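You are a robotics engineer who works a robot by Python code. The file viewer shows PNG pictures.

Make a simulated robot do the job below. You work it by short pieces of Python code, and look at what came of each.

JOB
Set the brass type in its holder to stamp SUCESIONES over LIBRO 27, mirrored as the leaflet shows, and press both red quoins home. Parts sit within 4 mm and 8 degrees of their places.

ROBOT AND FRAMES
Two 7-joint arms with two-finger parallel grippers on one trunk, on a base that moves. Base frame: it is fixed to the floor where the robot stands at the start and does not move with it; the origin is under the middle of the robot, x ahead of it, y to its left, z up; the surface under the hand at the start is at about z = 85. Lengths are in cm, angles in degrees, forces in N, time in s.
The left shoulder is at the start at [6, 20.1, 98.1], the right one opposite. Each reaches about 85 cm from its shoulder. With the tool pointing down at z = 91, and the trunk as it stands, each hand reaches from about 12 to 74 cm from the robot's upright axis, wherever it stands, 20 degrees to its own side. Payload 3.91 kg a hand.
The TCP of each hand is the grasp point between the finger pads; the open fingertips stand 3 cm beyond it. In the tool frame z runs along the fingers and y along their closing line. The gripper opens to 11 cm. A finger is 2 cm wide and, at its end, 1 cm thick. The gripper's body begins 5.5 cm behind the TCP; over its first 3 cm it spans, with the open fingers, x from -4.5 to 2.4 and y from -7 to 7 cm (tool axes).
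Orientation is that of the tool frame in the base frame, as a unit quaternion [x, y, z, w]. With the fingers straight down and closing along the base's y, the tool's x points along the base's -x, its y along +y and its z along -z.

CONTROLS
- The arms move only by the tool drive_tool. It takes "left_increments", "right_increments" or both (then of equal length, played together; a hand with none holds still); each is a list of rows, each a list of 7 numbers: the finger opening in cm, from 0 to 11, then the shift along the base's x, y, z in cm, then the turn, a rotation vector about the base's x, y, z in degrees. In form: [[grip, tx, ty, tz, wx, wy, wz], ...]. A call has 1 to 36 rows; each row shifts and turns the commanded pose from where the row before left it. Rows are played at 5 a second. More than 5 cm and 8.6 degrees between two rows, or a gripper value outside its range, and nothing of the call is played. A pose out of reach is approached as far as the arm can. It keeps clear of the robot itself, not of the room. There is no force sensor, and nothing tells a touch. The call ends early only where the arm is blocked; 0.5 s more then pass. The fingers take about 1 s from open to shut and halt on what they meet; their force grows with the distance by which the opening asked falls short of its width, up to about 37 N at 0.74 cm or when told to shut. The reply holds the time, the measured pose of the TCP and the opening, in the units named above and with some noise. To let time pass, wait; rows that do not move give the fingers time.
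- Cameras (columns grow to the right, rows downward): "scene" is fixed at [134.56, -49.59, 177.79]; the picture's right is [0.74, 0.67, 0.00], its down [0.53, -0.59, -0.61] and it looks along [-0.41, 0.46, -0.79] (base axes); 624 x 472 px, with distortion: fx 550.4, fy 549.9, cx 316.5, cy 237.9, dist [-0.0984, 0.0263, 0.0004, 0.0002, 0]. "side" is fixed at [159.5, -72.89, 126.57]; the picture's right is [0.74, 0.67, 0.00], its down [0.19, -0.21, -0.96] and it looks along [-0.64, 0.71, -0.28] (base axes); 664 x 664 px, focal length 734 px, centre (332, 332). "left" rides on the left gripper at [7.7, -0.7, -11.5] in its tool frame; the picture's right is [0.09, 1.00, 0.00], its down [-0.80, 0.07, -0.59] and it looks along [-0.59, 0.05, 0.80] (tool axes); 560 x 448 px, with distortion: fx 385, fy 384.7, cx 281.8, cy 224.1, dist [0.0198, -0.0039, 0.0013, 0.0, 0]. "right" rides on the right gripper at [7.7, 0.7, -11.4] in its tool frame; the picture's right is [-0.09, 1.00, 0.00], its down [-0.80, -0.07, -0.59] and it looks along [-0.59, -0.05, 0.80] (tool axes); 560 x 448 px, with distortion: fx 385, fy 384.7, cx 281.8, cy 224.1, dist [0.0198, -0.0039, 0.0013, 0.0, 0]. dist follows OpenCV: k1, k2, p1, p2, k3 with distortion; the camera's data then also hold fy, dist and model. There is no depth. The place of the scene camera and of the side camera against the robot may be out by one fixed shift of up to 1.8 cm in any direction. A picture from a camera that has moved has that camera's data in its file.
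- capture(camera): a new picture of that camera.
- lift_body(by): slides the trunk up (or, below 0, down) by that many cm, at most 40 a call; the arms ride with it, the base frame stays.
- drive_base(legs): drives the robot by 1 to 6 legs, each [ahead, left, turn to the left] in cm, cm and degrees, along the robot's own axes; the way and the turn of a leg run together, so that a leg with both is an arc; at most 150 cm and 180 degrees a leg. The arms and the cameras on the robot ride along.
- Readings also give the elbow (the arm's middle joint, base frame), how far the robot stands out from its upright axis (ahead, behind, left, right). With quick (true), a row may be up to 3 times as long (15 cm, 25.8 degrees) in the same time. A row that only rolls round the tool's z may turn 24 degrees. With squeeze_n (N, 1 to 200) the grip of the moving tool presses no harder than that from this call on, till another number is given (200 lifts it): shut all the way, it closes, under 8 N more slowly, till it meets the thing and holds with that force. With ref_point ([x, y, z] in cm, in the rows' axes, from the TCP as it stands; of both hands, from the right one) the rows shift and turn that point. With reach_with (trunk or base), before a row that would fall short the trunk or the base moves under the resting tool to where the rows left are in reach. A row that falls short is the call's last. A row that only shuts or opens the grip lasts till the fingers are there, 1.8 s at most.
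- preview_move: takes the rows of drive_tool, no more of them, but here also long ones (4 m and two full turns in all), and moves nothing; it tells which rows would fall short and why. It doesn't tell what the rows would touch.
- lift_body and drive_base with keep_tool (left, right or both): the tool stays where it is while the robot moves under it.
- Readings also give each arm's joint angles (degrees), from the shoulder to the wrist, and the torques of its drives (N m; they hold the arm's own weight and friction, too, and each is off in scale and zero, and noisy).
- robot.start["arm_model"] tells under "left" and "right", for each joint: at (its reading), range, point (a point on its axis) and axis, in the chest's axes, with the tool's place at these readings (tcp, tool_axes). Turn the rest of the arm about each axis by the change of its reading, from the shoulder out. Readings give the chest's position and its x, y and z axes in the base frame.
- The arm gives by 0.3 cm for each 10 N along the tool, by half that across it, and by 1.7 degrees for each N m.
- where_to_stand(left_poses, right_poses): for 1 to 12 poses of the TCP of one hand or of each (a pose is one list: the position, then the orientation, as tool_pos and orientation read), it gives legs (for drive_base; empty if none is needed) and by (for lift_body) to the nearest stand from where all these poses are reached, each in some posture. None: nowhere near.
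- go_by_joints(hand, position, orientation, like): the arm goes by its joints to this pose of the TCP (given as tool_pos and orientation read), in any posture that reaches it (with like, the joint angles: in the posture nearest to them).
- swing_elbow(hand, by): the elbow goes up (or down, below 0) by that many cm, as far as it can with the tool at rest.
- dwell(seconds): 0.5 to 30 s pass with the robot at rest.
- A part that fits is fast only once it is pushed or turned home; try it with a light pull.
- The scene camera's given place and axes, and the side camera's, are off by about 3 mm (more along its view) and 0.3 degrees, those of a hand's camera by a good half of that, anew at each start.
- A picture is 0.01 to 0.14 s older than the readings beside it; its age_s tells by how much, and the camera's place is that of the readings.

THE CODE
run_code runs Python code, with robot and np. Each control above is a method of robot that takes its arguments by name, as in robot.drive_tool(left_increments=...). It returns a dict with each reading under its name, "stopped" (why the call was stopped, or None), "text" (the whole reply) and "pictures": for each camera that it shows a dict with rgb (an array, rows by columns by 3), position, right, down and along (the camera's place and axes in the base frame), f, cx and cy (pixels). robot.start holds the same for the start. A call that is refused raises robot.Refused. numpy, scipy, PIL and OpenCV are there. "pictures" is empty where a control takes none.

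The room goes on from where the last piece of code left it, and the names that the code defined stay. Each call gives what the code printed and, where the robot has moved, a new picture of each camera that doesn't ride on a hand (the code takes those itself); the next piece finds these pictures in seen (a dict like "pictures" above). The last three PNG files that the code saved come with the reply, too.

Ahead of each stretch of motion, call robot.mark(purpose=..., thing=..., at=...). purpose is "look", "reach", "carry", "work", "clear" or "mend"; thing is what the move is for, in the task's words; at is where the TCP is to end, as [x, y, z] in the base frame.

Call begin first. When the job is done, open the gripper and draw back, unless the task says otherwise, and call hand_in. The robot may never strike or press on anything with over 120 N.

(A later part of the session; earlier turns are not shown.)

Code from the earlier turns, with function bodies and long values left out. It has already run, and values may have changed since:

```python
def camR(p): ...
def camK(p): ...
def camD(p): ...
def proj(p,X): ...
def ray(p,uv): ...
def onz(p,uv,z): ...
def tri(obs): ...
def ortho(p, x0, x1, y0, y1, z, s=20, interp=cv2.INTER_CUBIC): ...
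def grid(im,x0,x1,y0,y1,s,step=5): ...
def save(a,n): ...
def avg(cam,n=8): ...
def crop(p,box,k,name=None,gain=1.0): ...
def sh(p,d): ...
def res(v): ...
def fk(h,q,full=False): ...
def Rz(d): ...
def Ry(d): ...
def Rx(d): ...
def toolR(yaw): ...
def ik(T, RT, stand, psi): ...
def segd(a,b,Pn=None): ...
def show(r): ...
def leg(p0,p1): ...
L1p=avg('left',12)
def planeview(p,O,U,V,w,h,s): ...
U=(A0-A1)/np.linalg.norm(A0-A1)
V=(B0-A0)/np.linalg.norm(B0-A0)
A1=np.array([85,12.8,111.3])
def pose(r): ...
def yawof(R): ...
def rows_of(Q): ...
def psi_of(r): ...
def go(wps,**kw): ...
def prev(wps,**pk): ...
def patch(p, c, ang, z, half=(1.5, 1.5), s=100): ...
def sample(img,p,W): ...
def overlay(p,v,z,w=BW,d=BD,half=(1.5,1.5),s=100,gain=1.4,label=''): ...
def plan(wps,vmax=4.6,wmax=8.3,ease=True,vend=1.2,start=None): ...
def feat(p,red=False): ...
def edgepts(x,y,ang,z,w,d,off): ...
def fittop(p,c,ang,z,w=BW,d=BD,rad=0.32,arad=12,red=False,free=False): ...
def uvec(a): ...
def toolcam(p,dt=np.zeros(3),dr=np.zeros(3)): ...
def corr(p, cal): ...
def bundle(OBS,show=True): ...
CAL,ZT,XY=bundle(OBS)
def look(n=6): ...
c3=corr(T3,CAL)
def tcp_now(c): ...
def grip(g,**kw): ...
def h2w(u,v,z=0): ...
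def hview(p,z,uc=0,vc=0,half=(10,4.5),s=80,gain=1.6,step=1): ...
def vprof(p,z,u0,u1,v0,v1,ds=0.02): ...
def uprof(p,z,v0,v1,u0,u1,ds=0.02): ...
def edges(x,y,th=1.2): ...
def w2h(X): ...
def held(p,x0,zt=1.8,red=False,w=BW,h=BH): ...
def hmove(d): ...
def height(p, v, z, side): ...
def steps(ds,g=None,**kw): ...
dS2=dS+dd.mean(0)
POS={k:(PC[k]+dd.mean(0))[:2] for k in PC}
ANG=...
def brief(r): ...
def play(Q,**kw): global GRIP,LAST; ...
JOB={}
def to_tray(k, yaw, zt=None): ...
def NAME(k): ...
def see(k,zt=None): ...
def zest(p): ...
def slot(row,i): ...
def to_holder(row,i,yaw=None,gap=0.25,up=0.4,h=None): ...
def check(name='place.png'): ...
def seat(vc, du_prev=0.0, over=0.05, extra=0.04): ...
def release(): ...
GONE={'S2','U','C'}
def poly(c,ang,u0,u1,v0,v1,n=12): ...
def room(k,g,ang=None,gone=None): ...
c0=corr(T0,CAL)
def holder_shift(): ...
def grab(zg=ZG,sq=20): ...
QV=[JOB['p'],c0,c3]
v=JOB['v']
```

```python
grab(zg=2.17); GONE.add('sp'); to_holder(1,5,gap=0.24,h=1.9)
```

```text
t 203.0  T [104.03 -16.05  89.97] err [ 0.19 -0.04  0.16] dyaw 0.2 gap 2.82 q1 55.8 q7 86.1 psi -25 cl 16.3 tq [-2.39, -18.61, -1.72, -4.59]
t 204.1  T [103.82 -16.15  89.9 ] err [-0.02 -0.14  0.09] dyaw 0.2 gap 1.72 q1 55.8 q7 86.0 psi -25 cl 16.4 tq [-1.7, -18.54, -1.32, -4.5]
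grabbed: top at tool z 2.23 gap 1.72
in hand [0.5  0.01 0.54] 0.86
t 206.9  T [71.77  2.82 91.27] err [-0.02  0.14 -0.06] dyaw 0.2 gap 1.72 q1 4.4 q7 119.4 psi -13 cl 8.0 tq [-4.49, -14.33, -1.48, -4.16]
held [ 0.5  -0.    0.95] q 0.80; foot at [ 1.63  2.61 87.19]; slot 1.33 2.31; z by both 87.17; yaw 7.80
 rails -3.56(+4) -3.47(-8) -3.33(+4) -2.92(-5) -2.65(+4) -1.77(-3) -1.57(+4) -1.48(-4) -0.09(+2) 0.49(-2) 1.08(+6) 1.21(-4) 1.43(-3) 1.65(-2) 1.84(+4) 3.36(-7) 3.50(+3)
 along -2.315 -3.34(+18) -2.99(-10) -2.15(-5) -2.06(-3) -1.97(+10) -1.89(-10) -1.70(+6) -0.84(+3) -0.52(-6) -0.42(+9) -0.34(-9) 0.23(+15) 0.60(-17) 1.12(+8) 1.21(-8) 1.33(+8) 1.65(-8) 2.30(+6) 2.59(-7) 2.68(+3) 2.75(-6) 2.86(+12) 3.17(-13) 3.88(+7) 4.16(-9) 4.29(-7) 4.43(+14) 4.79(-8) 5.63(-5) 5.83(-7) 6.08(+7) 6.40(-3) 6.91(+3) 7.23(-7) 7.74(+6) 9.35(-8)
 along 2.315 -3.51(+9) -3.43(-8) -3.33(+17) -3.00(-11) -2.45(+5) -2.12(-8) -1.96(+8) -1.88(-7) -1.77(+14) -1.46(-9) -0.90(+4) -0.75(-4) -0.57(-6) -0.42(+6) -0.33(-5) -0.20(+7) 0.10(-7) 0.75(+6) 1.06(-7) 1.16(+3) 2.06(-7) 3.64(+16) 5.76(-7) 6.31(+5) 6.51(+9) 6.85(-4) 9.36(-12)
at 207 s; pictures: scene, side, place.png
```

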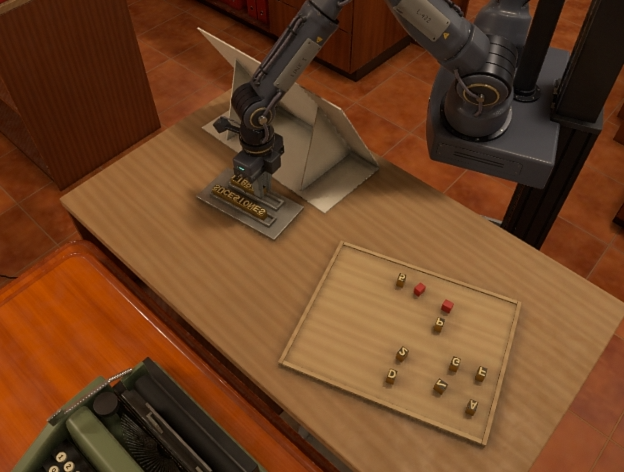

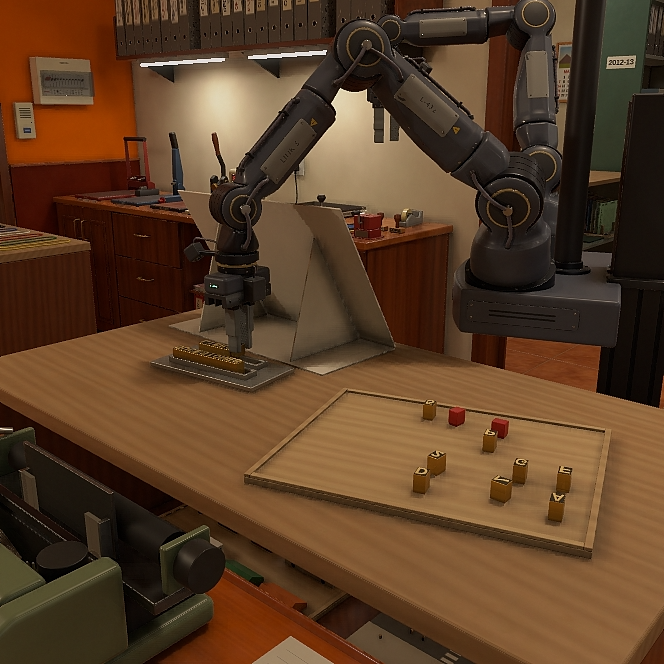

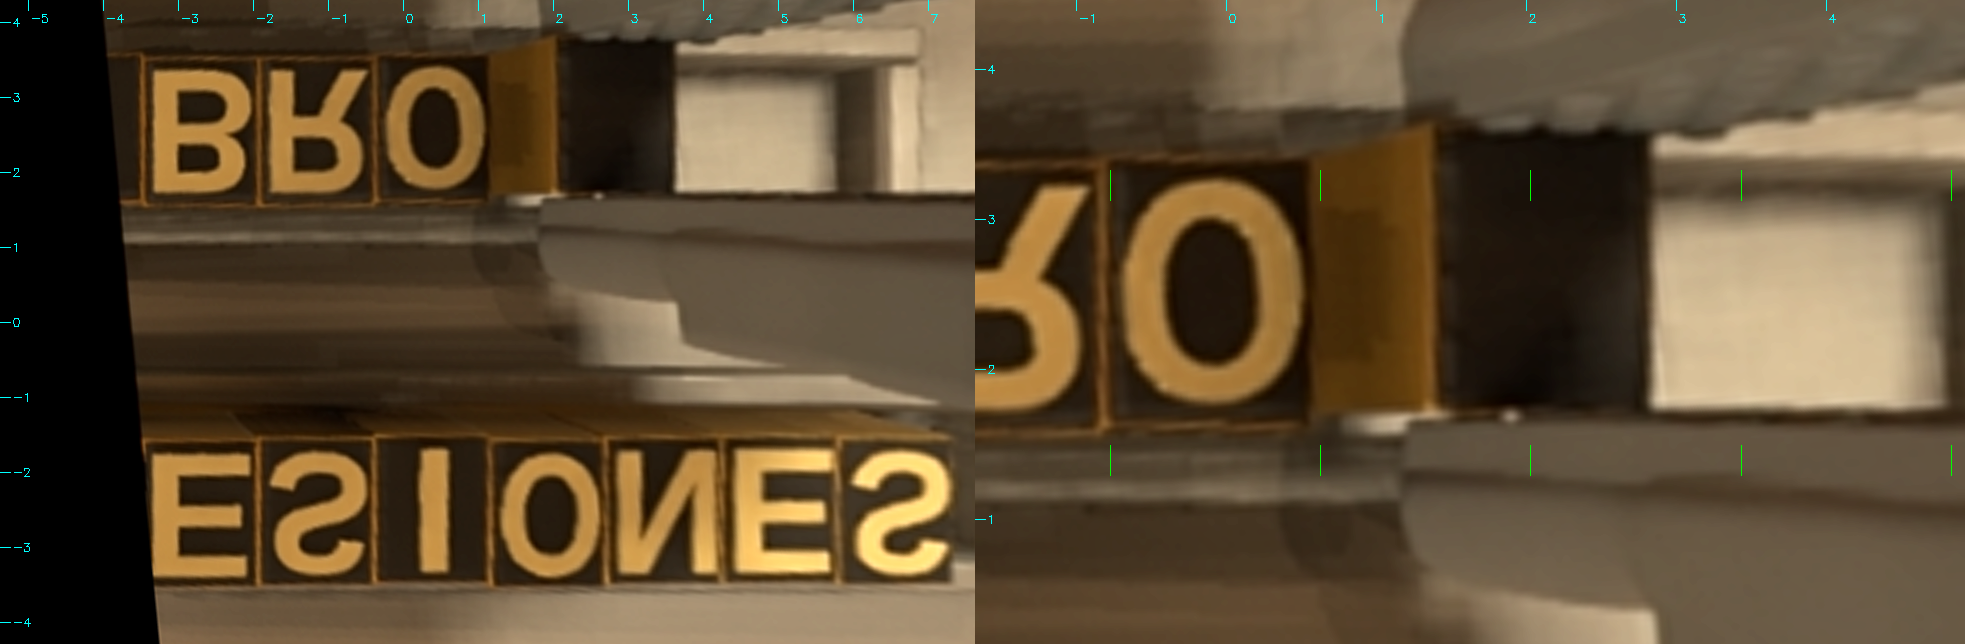

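```python
seat(2.505,du_prev=-0.06,over=0.2,extra=0.08); release(); to_tray('2',360)
```

```text
seat: dv -0.10 gap 0.36 dz 1.28
t 208.5  T [71.39  2.63 90.1 ] err [0.14 0.12 0.04] dyaw 0.3 gap 1.72 q1 5.5 q7 119.2 psi -13 cl 7.4 tq [-5.39, -13.48, -0.49, -5.22]
held [ 0.49 -0.    2.23] q 0.67; foot at [ 1.43  2.32 85.96]; slot 1.33 2.31; z by both 85.97; yaw 7.82
 rails -3.72(+3) -3.65(-8) -3.52(+9) -3.26(-5) -3.09(-4) -2.88(+5) -2.58(-4) -2.17(+6) -1.90(-9) -1.72(+5) -1.65(-5) -0.26(+2) 0.38(-2) 0.93(+6) 1.06(-4) 1.47(-3) 1.63(+7) 1.90(-7) 2.35(+5) 2.64(-4) 3.25(-4) 3.38(+4) 3.46(-4) 4.24(+2)
 along -2.315 -3.81(+6) -3.32(+12) -3.24(-11) -3.13(+15) -2.78(-8) -1.94(-4) -1.76(+10) -1.67(-10) -1.46(+4) -0.61(+3) -0.29(-6) -0.19(+8) -0.11(-9) 0.47(+13) 0.84(-14) 1.36(+8) 1.45(-8) 1.59(+6) 1.90(-6) 2.56(+5) 2.85(-5) 3.01(-6) 3.13(+10) 3.45(-12) 4.17(+6) 4.44(-6) 4.56(-8) 4.71(+12) 5.08(-6) 5.92(-4) 6.12(-6) 6.38(+5) 7.55(-6) 7.86(+4) 8.01(-7)
 along 2.315 -4.21(+15) -3.87(-21) -3.32(+9) -3.24(-8) -3.13(+17) -2.81(-12) -2.25(+5) -1.92(-7) -1.76(+7) -1.68(-7) -1.57(+13) -1.25(-10) -0.68(+4) -0.35(-6) -0.20(+7) -0.12(-6) 0.02(+7) 0.32(-7) 0.97(+5) 1.29(-7) 1.42(-4) 2.72(+16) 5.71(-3) 5.83(-7) 6.45(+5) 6.65(+9) 7.02(-4) 8.01(-13)
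t 209.5  T [71.25  2.53 89.95] err [-0.    0.02 -0.11] dyaw 0.1 gap 2.81 q1 5.5 q7 119.2 psi -13 cl 7.4 tq [-4.29, -14.21, -1.07, -3.79]
 released; tops -0.79(+3) -0.72(-5) 0.61(+2)
t 212.9  T [118.14  -7.89  93.12] err [-0.04 -0.33 -0.18] dyaw 0.3 gap 2.81 q1 69.0 q7 50.9 psi -24 cl 22.6 tq [-0.67, -16.96, -2.14, -4.39]
see 2 [117.62  -7.55  -0.06] q 0.83 moved [-0.01  0.01] dang -0.1
at 213 s; pictures: scene, side, seated.png, released.png, pick.png
```

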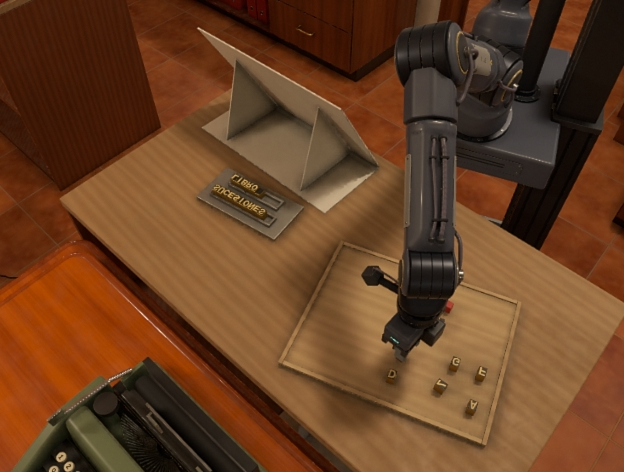

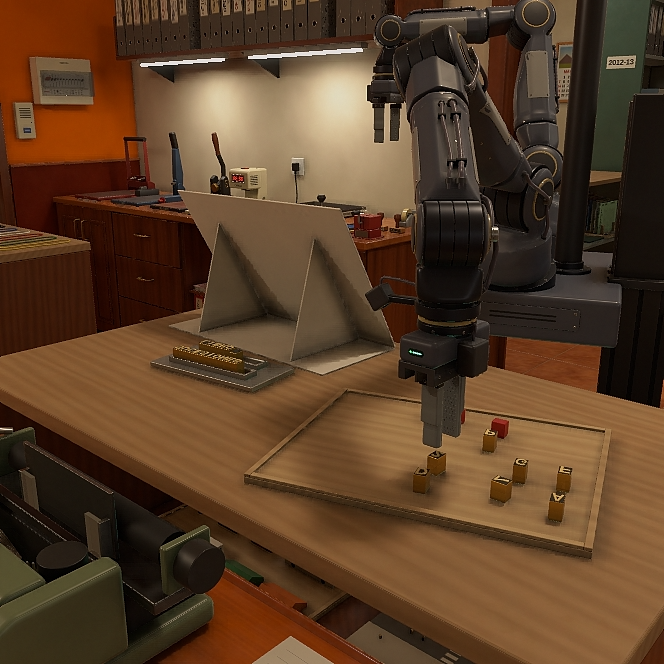

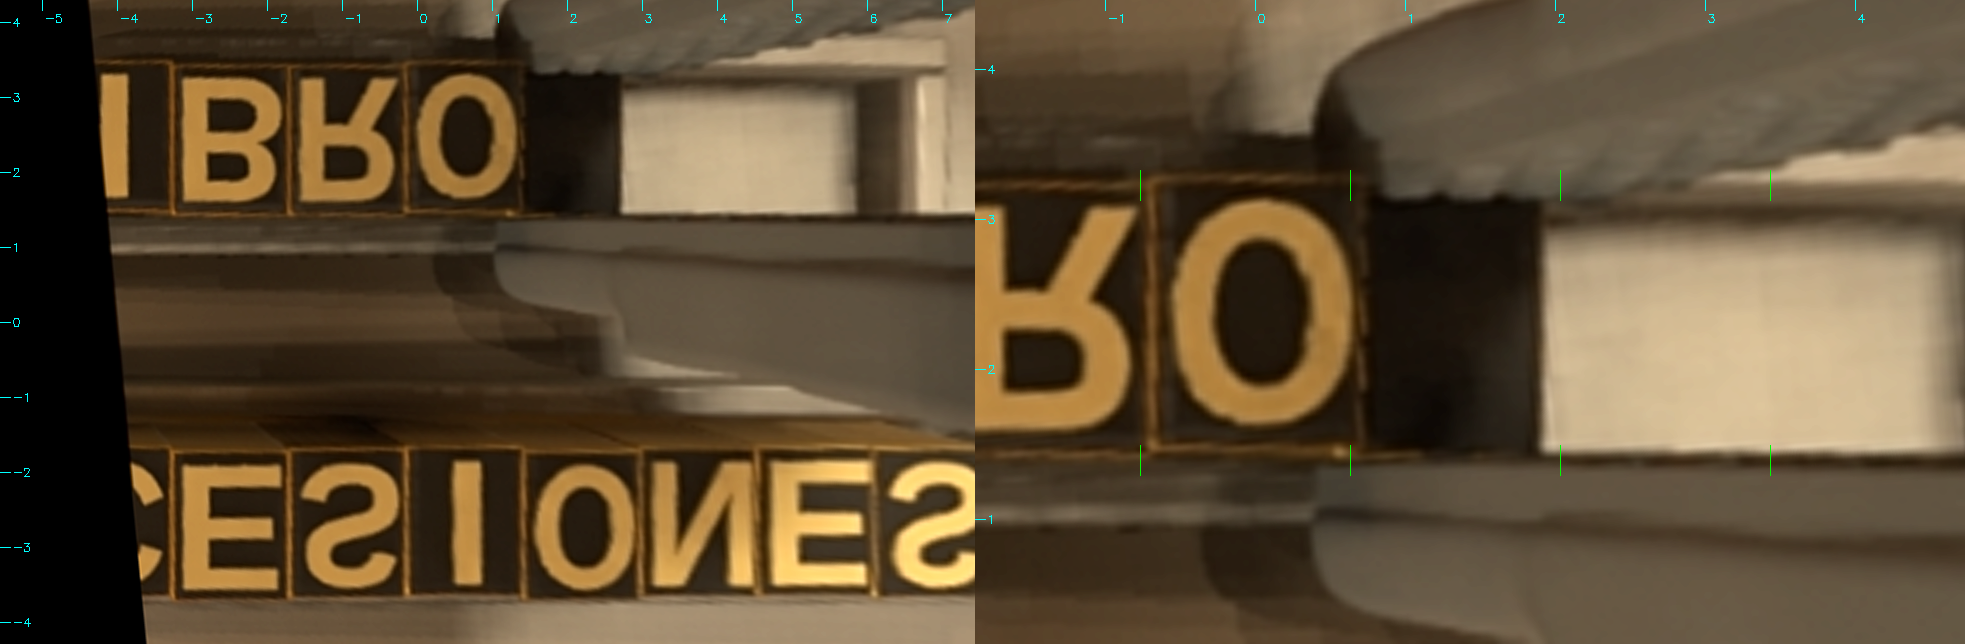

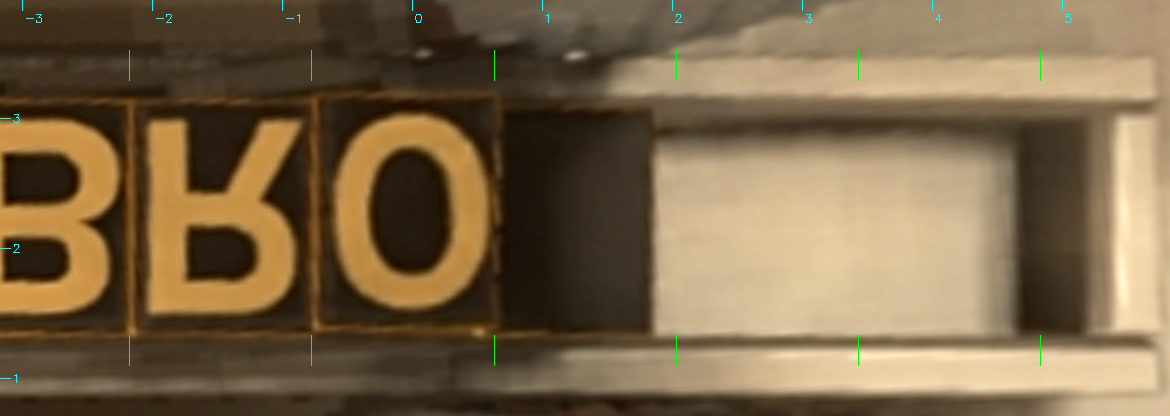

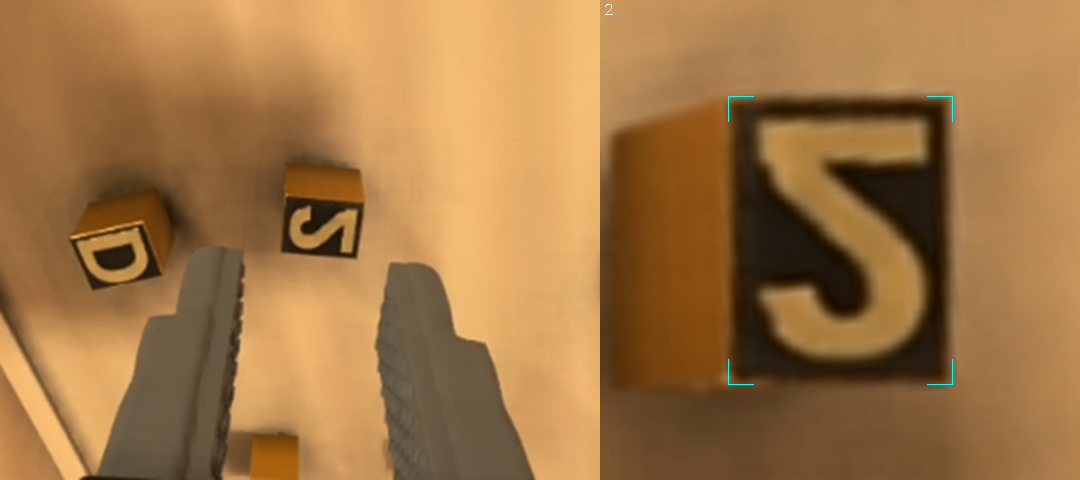

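```python
grab(); GONE.add('2'); to_holder(1,6,gap=0.22)
```

```text
t 213.9  T [118.2   -7.59  89.86] err [ 0.1  -0.16 -0.12] dyaw 0.4 gap 2.81 q1 70.2 q7 49.8 psi -24 cl 21.9 tq [-0.6, -17.66, -2.33, -3.98]
t 215.1  T [118.19  -7.59  89.88] err [ 0.09 -0.16 -0.1 ] dyaw 0.4 gap 1.72 q1 70.2 q7 49.5 psi -24 cl 22.0 tq [-0.37, -17.21, -2.18, -3.83]
grabbed: top at tool z 1.94 gap 1.72
in hand [0.6  0.01 0.6 ] 0.89
t 218.4  T [73.29  2.79 91.38] err [ 0.03 -0.09  0.04] dyaw -0.0 gap 1.72 q1 4.7 q7 117.0 psi -13 cl 8.1 tq [-4.06, -13.57, -0.77, -3.94]
held [0.59 0.01 1.02] q 0.80; foot at [ 3.18  2.3  87.14]; slot 2.73 2.31; z by both 87.19; yaw 7.65
 rails -3.68(+3) -3.57(-6) -3.44(+3) -1.90(-3) -1.70(+4) -1.57(-2) -0.21(+2) 0.36(-2) 0.93(+7) 1.07(-4) 1.40(+3) 1.48(-3) 3.29(+2)
 along -2.315 -1.80(+6) -0.89(+3) -0.58(-6) -0.48(+10) -0.40(-10) 0.17(+15) 0.53(-17) 1.05(+9) 1.14(-9) 1.26(+8) 1.56(-8) 2.23(+6) 2.50(-7) 2.59(+5) 2.67(-7) 2.78(+13) 3.09(-15) 3.78(+6) 4.06(-9) 4.20(-8) 4.32(+11) 4.69(-7) 5.65(+4) 5.75(-7) 5.96(+5) 6.81(+3) 7.12(-7) 7.79(+7) 7.93(+3) 10.18(-3) 10.96(-4)
 along 2.315 -2.25(+7) -2.11(-6) -2.02(+9) -1.94(-8) -1.84(+16) -1.53(-13) -1.06(+3) -0.96(+4) -0.65(-7) -0.48(+7) -0.41(-6) -0.27(+8) 0.01(-8) 0.67(+7) 0.97(-9) 1.11(-5) 2.44(+4) 3.72(-6) 5.35(+16) 5.75(-5) 5.87(-5) 6.37(+3) 6.56(+13) 6.87(-4) 10.14(-7) 10.95(-9)
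at 218 s; pictures: scene, side, place.png
```

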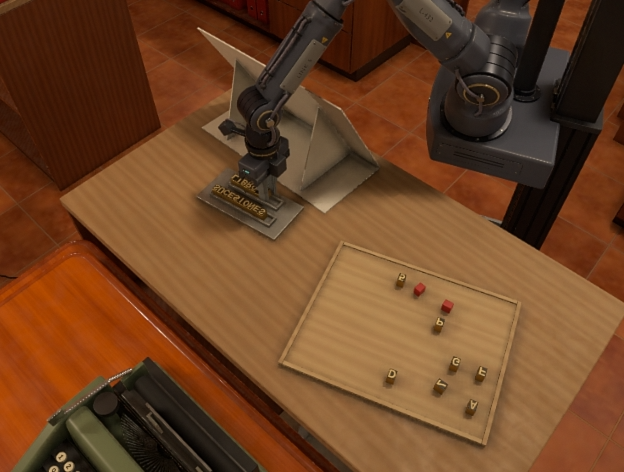

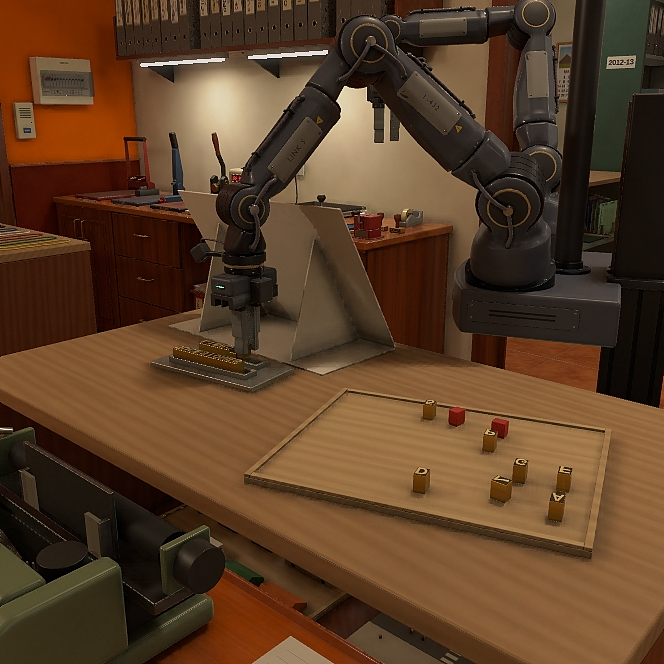

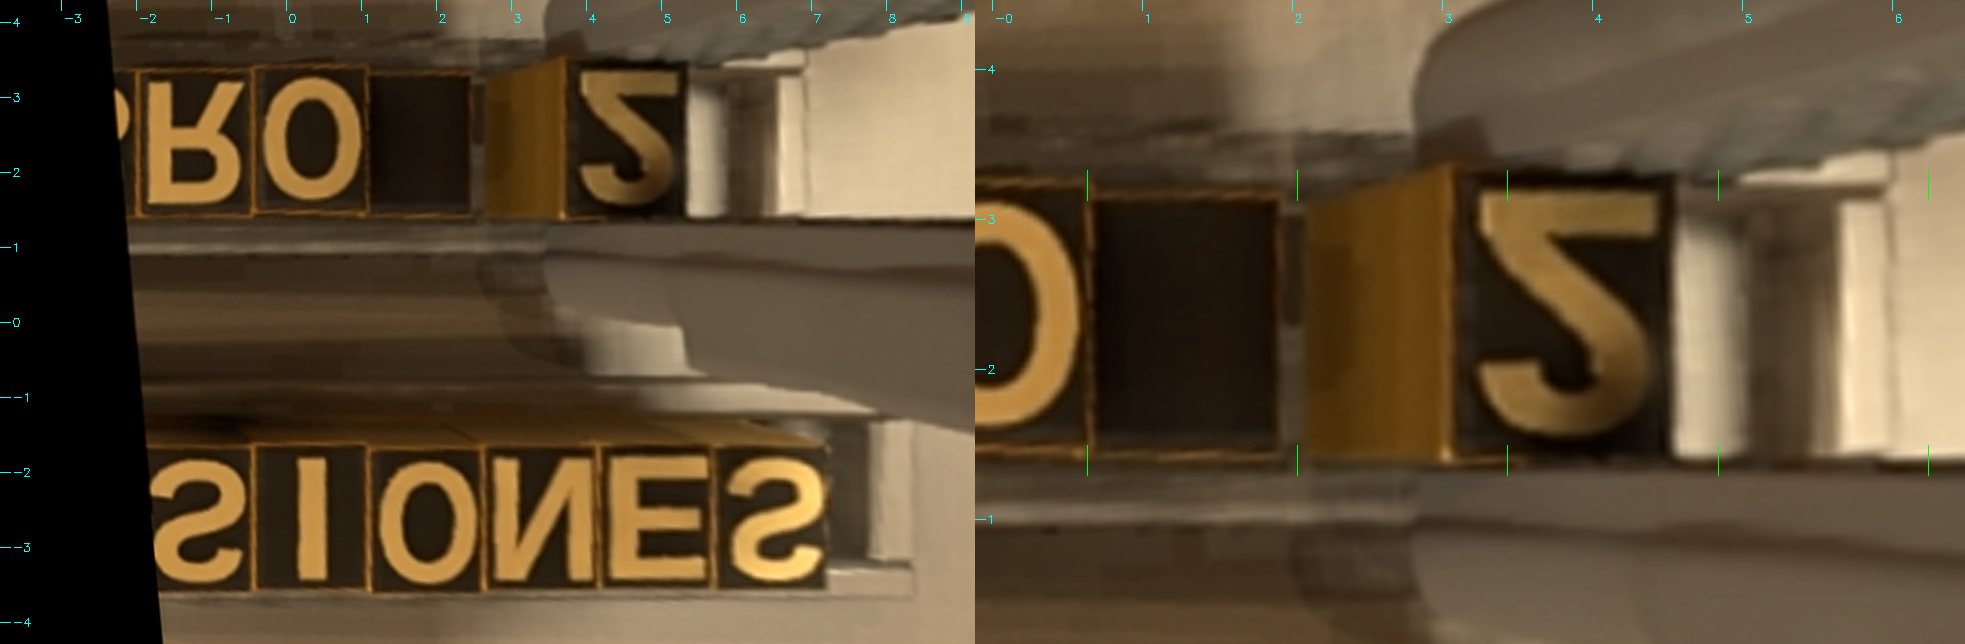

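```python
seat(2.35,du_prev=0.03,over=0.2,extra=0.08); release()
POS['7']=POS['7']+[-0.1,0.05]
to_tray('7',272)
```

```text
seat: dv 0.05 gap 0.42 dz 1.30
t 219.8  T [72.92  2.91 90.13] err [0.28 0.06 0.09] dyaw 0.1 gap 1.72 q1 5.3 q7 117.4 psi -13 cl 7.3 tq [-6.61, -13.19, 1.28, -4.92]
held [0.59 0.   0.94] q 0.76; foot at [ 2.66  2.33 85.93]; slot 2.73 2.31; z by both 85.96; yaw 7.82
 rails -3.67(-7) -3.55(+5) -1.90(-5) -1.75(+4) -1.67(-2) -0.29(+2) 0.35(-2) 0.88(+6) 1.02(-3) 1.26(-2) 1.37(+3) 1.45(-5) 1.63(+6) 1.90(-4) 2.94(+4) 3.22(-7) 3.36(+3) 3.44(-4)
 along -2.315 -2.48(+5) -2.28(-5) -2.18(-4) -2.09(+10) -2.01(-10) -1.77(+3) -0.94(+3) -0.63(-6) -0.53(+10) -0.45(-10) 0.12(+14) 0.49(-15) 1.02(+9) 1.10(-9) 1.23(+5) 1.54(-5) 2.22(+5) 2.49(-5) 2.58(+6) 2.66(-8) 2.77(+11) 3.09(-13) 3.80(+4) 4.08(-8) 4.21(-7) 4.33(+10) 4.71(-5) 5.56(-3) 5.69(+4) 5.78(-7) 6.03(+4) 6.87(+3) 7.20(-6) 7.70(+7) 9.34(-9)
 along 2.315 -11.94(-19) -2.88(+6) -2.59(+6) -2.27(-8) -2.11(+8) -2.04(-7) -1.93(+16) -1.62(-13) -1.04(+4) -0.72(-7) -0.56(+7) -0.48(-6) -0.33(+8) -0.05(-9) 0.61(+8) 0.91(-9) 1.06(-5) 2.53(+6) 2.62(-5) 2.87(+3) 4.11(+16) 5.53(-5) 5.72(-5) 6.26(+5) 6.46(+9) 6.81(-5) 9.31(-13)
t 220.7  T [72.62  2.79 89.89] err [-0.02 -0.06 -0.15] dyaw -0.0 gap 2.83 q1 5.7 q7 117.2 psi -14 cl 7.4 tq [-3.88, -13.96, -0.68, -3.55]
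 released; tops 0.19(-10) 0.52(+3) 0.59(-6) 1.77(+5) 1.95(+4) 2.04(-3) 2.22(+9) 3.26(-11) 3.39(+2) 3.46(-2)
t 224.2  T [126.28  -8.62  93.28] err [-0.   -0.05 -0.02] dyaw 0.3 gap 2.83 q1 89.2 q7 -36.8 psi -16 cl 25.4 tq [1.49, -18.91, -1.19, -5.47]
see 7 [126.34  -8.03 -89.11] q 0.81 moved [ 0.07 -0.01] dang -1.1
at 224 s; pictures: scene, side, seated.png, released.png, pick.png
```

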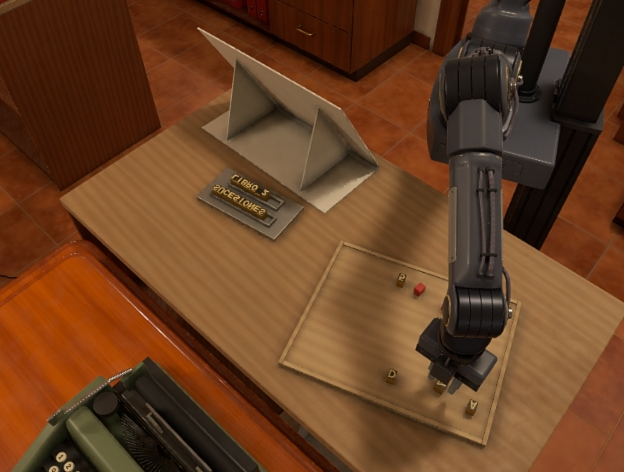

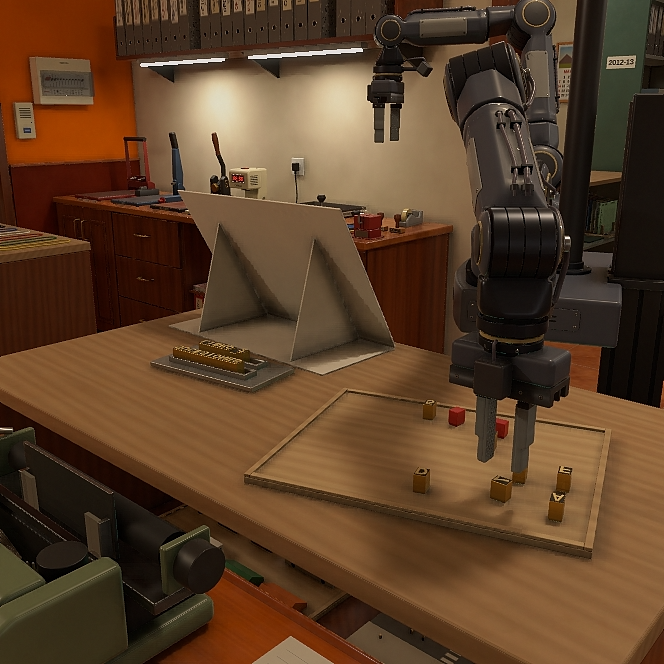

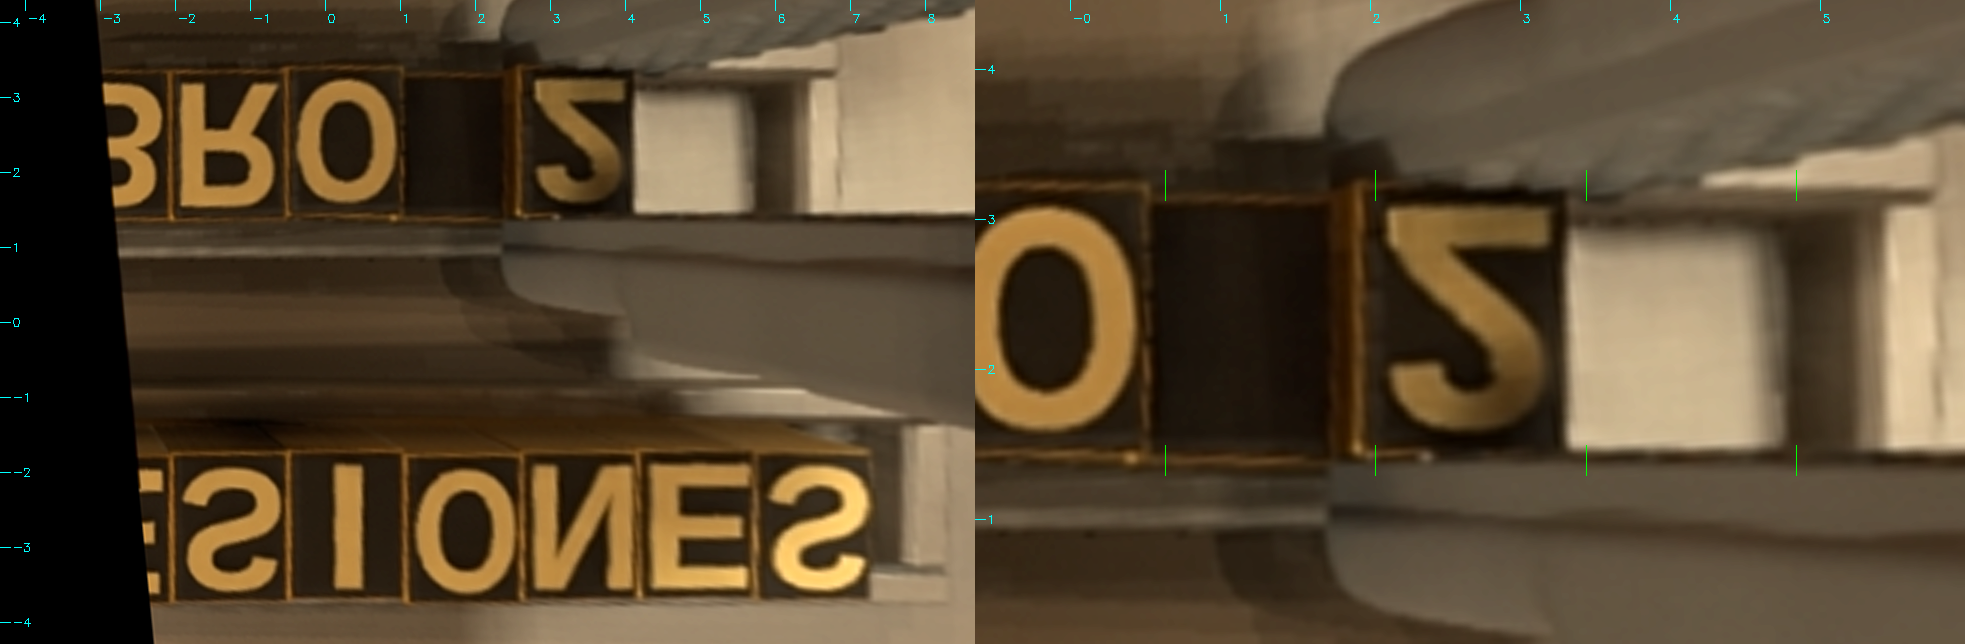

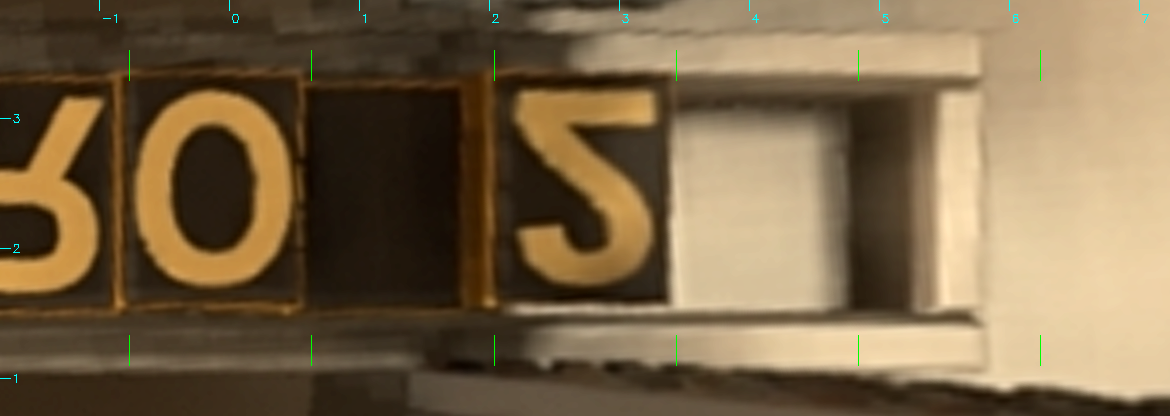

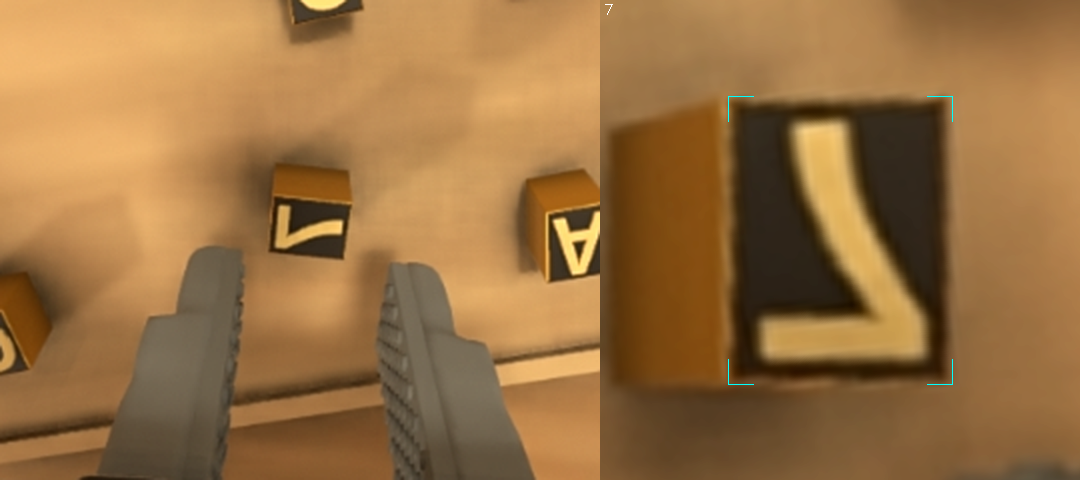

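```python
grab(); GONE.add('7'); to_holder(1,7,gap=0.2)
Dq=sh(avg('side',24),dS2); Sq=sh(avg('scene',24),dS2)
a=np.hstack([crop(Dq,(443,402,473,432),22,gain=1.5),crop(Dq,(485,412,515,442),22,gain=1.5)])
b=np.hstack([crop(Sq,(409,279,431,301),30,gain=1.3),crop(Sq,(436,295,458,317),30,gain=1.3)])
save(np.vstack([a,b]),'a.png')
a=planeview(L1p,A1+V*17+U*0.5,U,V,14,12,90); save(np.clip(a*1.35,0,255).astype(np.uint8),'b.png')
```

```text
t 225.2  T [126.37  -8.57  89.89] err [ 0.14 -0.04 -0.05] dyaw 0.1 gap 2.83 q1 89.6 q7 -38.3 psi -16 cl 25.1 tq [0.51, -18.96, -1.06, -4.63]
t 226.4  T [126.4   -8.55  89.89] err [ 0.17 -0.02 -0.05] dyaw 0.1 gap 1.71 q1 89.5 q7 -38.2 psi -16 cl 25.1 tq [0.62, -19.24, -1.25, -4.7]
grabbed: top at tool z 1.93 gap 1.71
in hand [0.51 0.   0.21] 0.83
t 230.2  T [74.35  3.01 91.35] err [-0.18 -0.04  0.02] dyaw -0.2 gap 1.71 q1 5.6 q7 116.7 psi -12 cl 8.0 tq [-3.74, -13.03, -0.65, -3.72]
held [0.51 0.01 0.95] q 0.79; foot at [ 4.14  2.39 87.19]; slot 4.13 2.31; z by both 87.20; yaw 7.44
 rails -3.75(+2) -3.67(-7) -3.53(+7) -3.26(-3) -2.23(+3) -1.92(-6) -1.77(+5) -1.67(-2) -0.26(+2) 0.90(+5) 1.03(-4) 1.25(-2)
 along -2.315 -10.70(-5) -0.94(+6) -0.85(-8) -0.75(+11) -0.67(-11) -0.11(+16) 0.25(-16) 0.79(+10) 0.87(-9) 1.00(+7) 1.29(-6) 1.96(+7) 2.24(-7) 2.34(+7) 2.41(-8) 2.52(+12) 2.83(-14) 3.52(+6) 3.81(-10) 3.95(-7) 4.07(+11) 4.43(-6) 5.26(-3) 5.41(+5) 5.50(-7) 5.75(+3) 6.88(-4) 7.02(-3) 7.67(+7) 7.80(+4) 10.10(-5) 11.85(-5)
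 along 2.315 -11.17(-19) -1.33(+10) -0.92(-8) -0.74(+8) -0.67(-7) -0.53(+9) -0.25(-9) 0.41(+9) 0.71(-9) 0.87(-7) 2.23(+4) 2.37(+5) 2.45(-4) 2.69(+4) 3.73(-5) 3.92(+4) 4.72(-7) 6.42(+12) 6.76(-4) 6.85(+4) 10.10(-8) 11.88(-10)
at 230 s; pictures: scene, side, place.png, a.png, b.png
```

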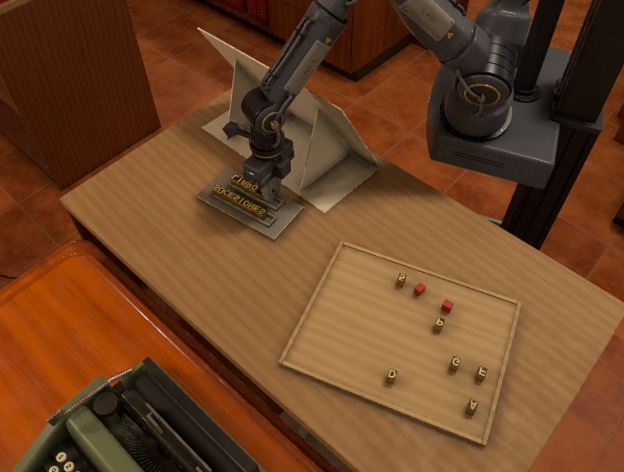

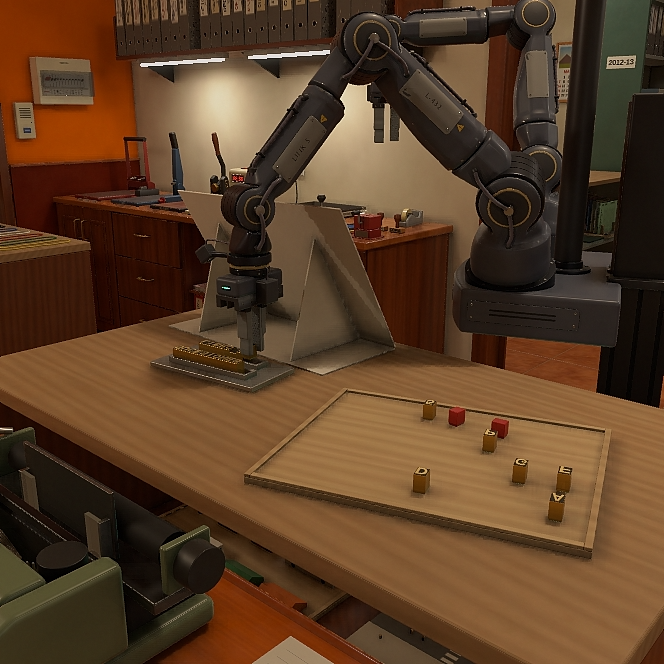

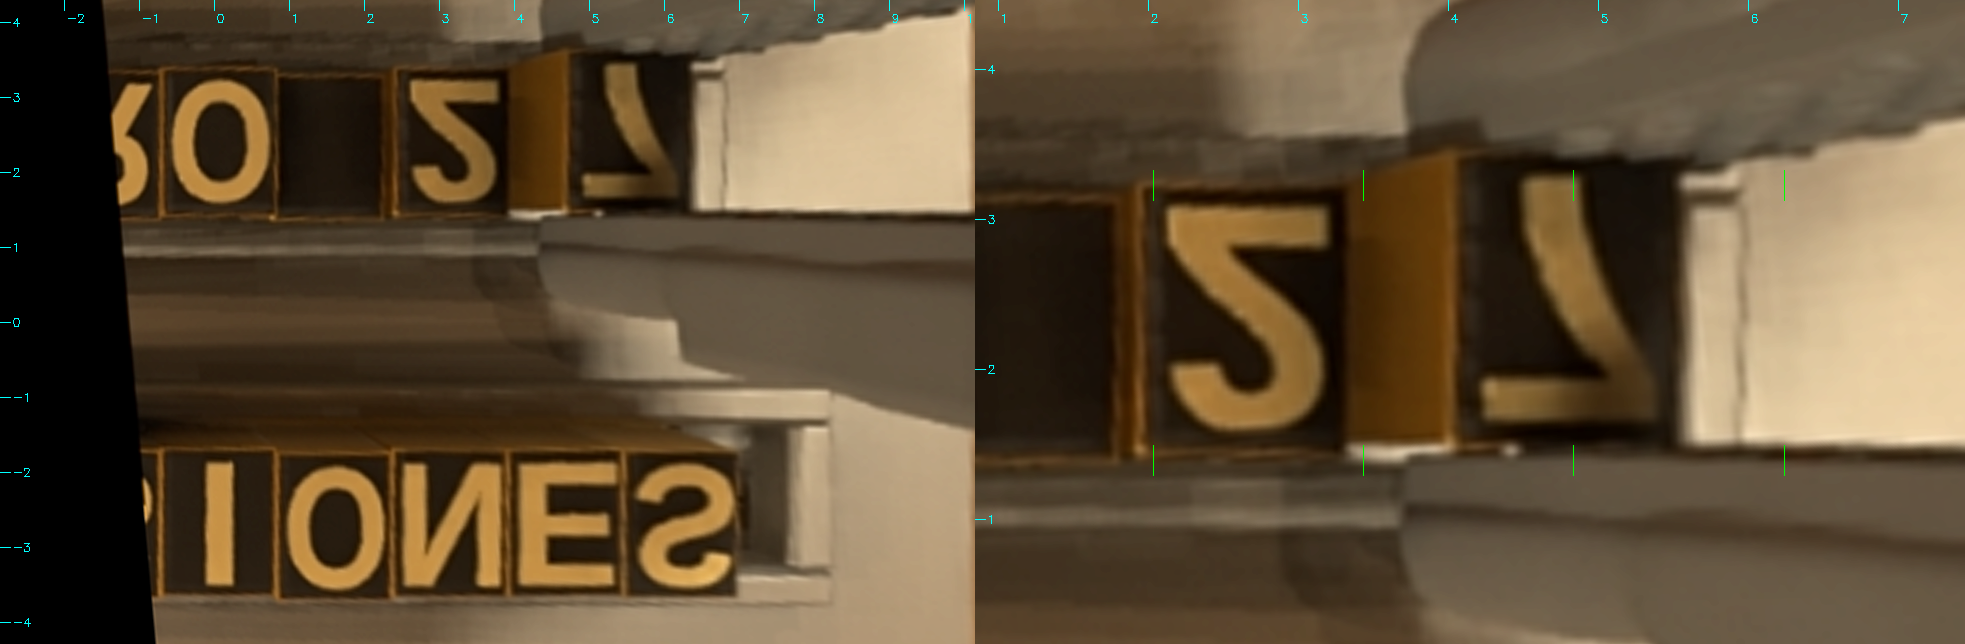

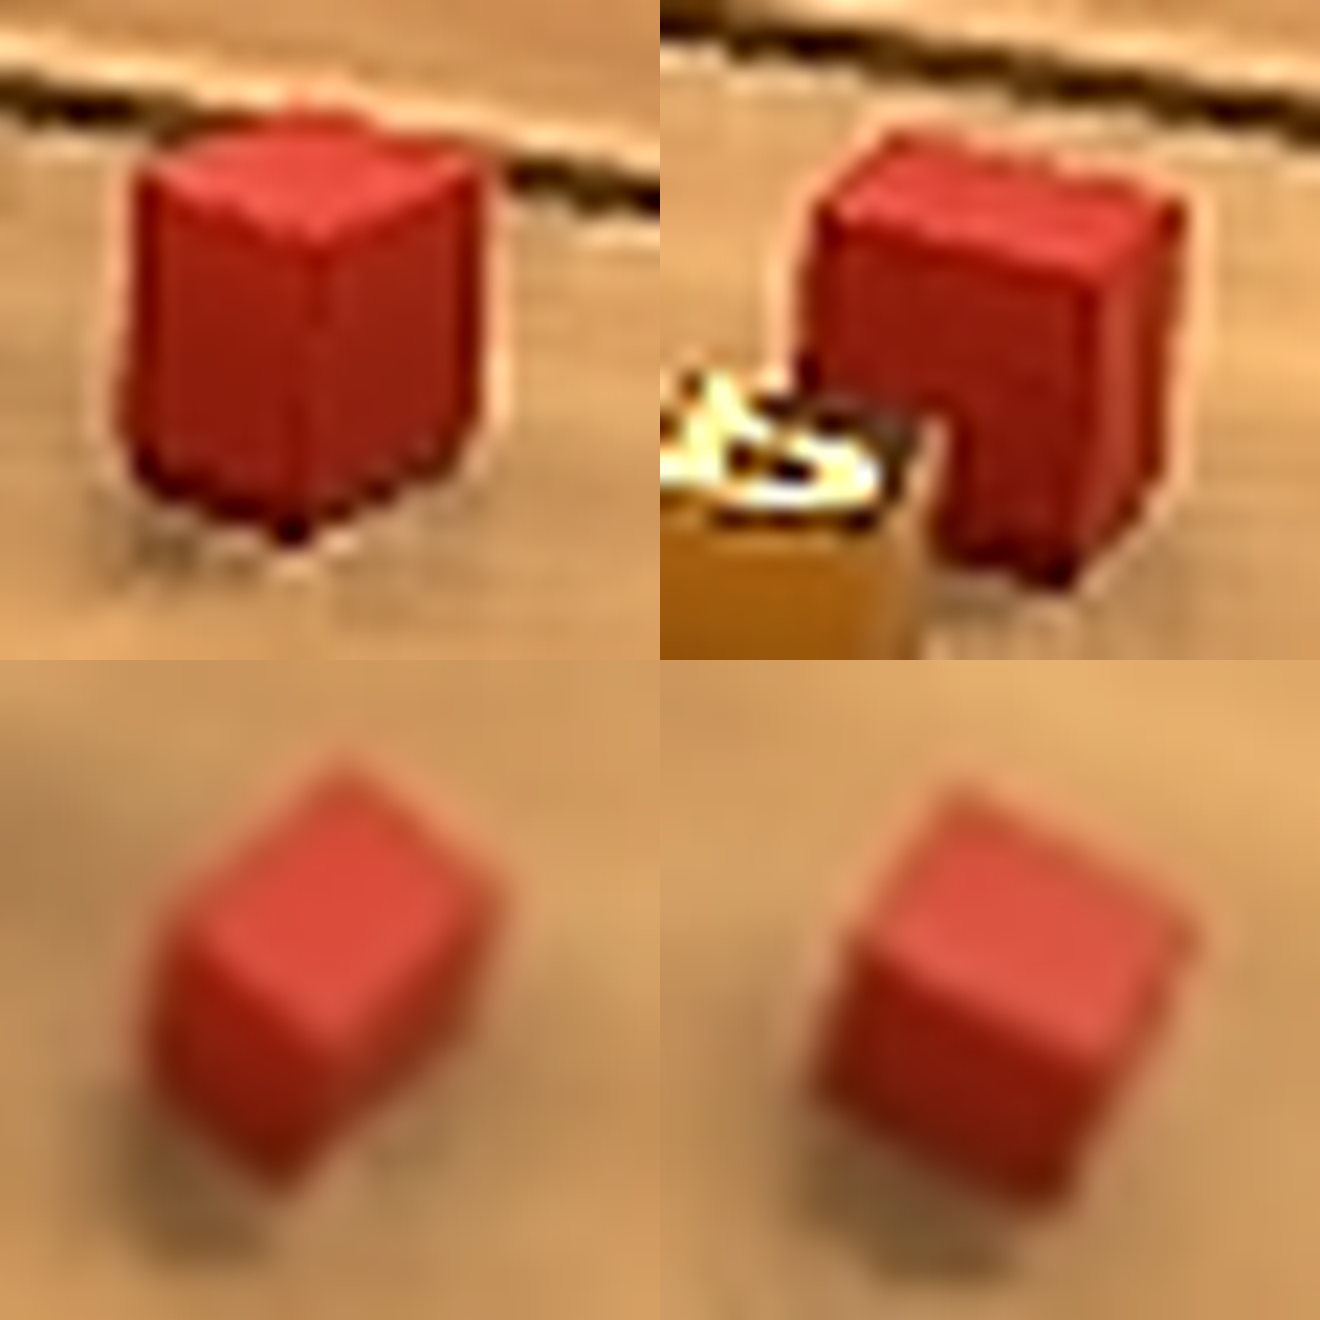

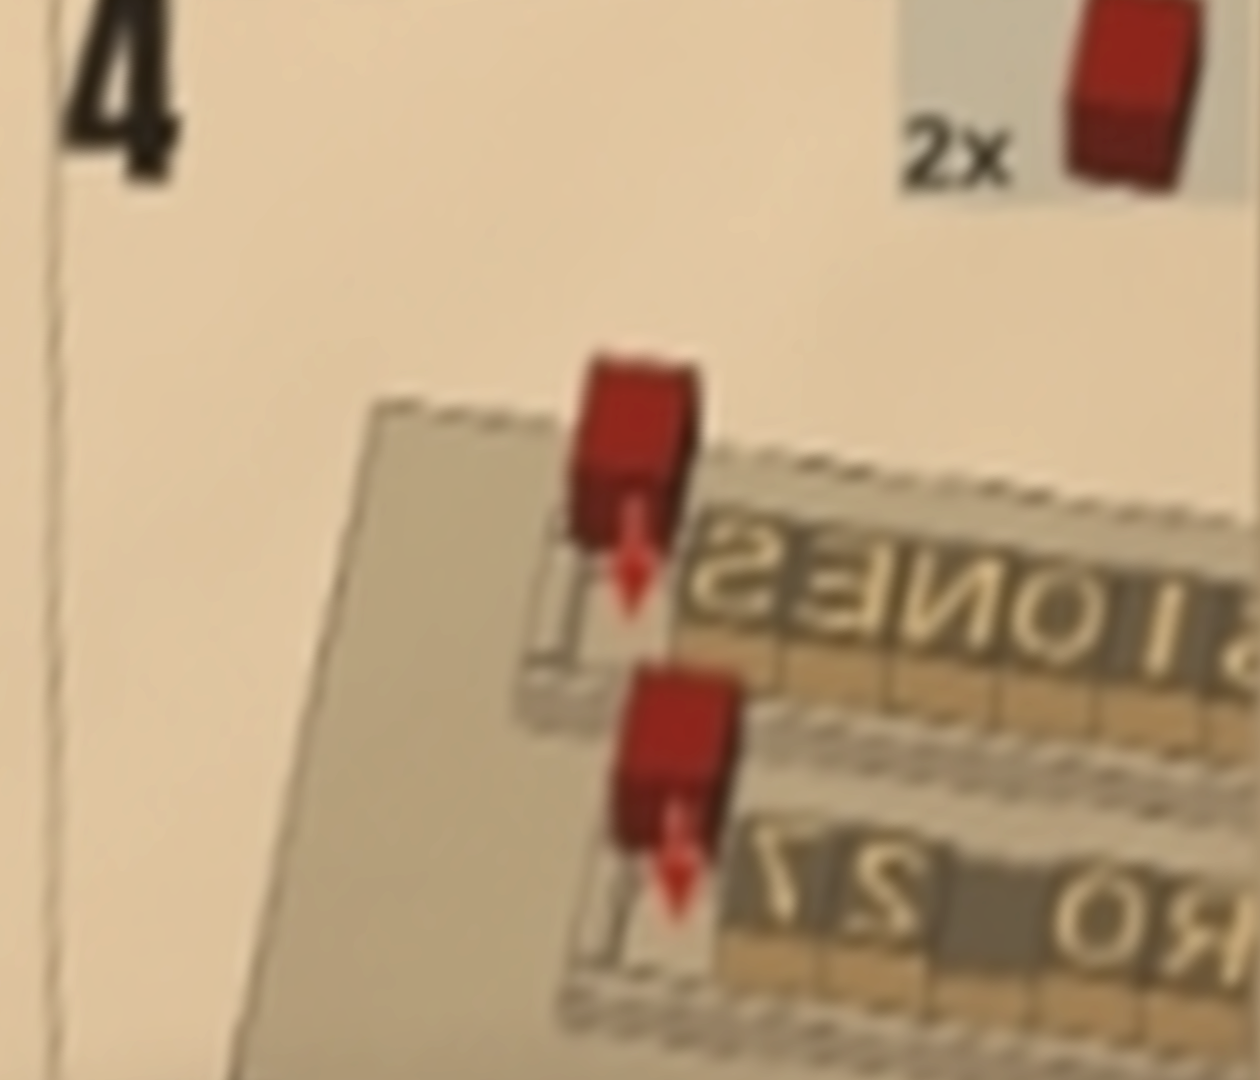

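```python
seat(2.335,du_prev=-0.10,over=0.22,extra=0.08); release()
POS['Q1']=np.array([111.95,5.7])
to_tray('Q1',357,zt=ZT-0.15)
p=JOB['p']; v=JOB['v']; print(fittop(p,v[:2],v[2],ZT-0.15,red=True,free=True,rad=.064,arad=0))
print(height(p,v,ZT-0.15,(v[2]+180,.7,.9)))
```

```text
seat: dv -0.06 gap 0.11 dz 1.31
t 231.5  T [74.2   2.88 90.09] err [-0.02 -0.07  0.07] dyaw -0.2 gap 1.71 q1 7.0 q7 116.0 psi -12 cl 7.5 tq [-4.24, -13.25, -1.02, -4.55]
held [0.51 0.01 0.91] q 0.67; foot at [ 4.11  2.36 85.81]; slot 4.13 2.31; z by both 85.89; yaw 7.57
 rails -3.60(-6) -3.47(+8) -3.19(-5) -2.16(+4) -1.87(-7) -1.70(+6) -0.21(+2) 0.42(-2) 0.96(+6) 1.09(-4) 1.47(-2) 4.24(+2)
 along -2.315 -1.12(+6) -0.79(-7) -0.69(+12) -0.61(-12) -0.04(+17) 0.32(-17) 0.86(+11) 0.94(-11) 1.06(+8) 1.36(-7) 2.04(+7) 2.32(-8) 2.41(+7) 2.49(-9) 2.60(+13) 2.90(-15) 3.61(+7) 3.89(-11) 4.03(-8) 4.15(+12) 4.51(-7) 5.35(-3) 5.49(+6) 5.58(-8) 5.79(+3) 6.95(-4) 7.63(+7) 7.77(+3) 10.00(-4) 10.53(-8)
 along 2.315 -10.50(-18) -1.52(+6) -1.17(+4) -0.85(-8) -0.69(+7) -0.61(-7) -0.47(+10) -0.19(-9) 0.47(+8) 0.76(-9) 0.92(-7) 2.26(+3) 2.41(+5) 2.48(-4) 2.72(+3) 3.76(-5) 3.94(+5) 4.03(-5) 5.50(+5) 6.41(+12) 6.75(-5) 6.84(+3) 9.97(-6) 10.55(-10)
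t 232.3  T [74.18  2.87 90.11] err [-0.04 -0.08  0.09] dyaw 0.3 gap 2.81 q1 6.9 q7 116.5 psi -12 cl 7.5 tq [-4.03, -13.73, -0.88, -3.68]
 released; tops 1.80(+3) 1.92(+5) 2.00(-2) 2.16(+15) 3.22(-10) 3.34(+6) 3.41(-6) 3.55(-2) 3.83(+4) 4.16(-5) 4.76(+5) 5.60(+13)
t 235.2  T [112.64   5.78  93.49] err [0.14 0.11 0.19] dyaw 0.3 gap 2.81 q1 57.3 q7 43.7 psi -15 cl 26.0 tq [-0.66, -11.99, -1.26, -2.98]
see Q1 [111.74   5.87  -4.47] q 0.58 moved [-0.21  0.17] dang -1.5
(array([111.74,   5.87,  -4.47,   1.49,   1.86]), np.float64(0.6659635534463507))
-2.12(-0) 0.05(-1) 0.23(+1)
at 235 s; pictures: scene, side, seated.png, released.png, pick.png
```

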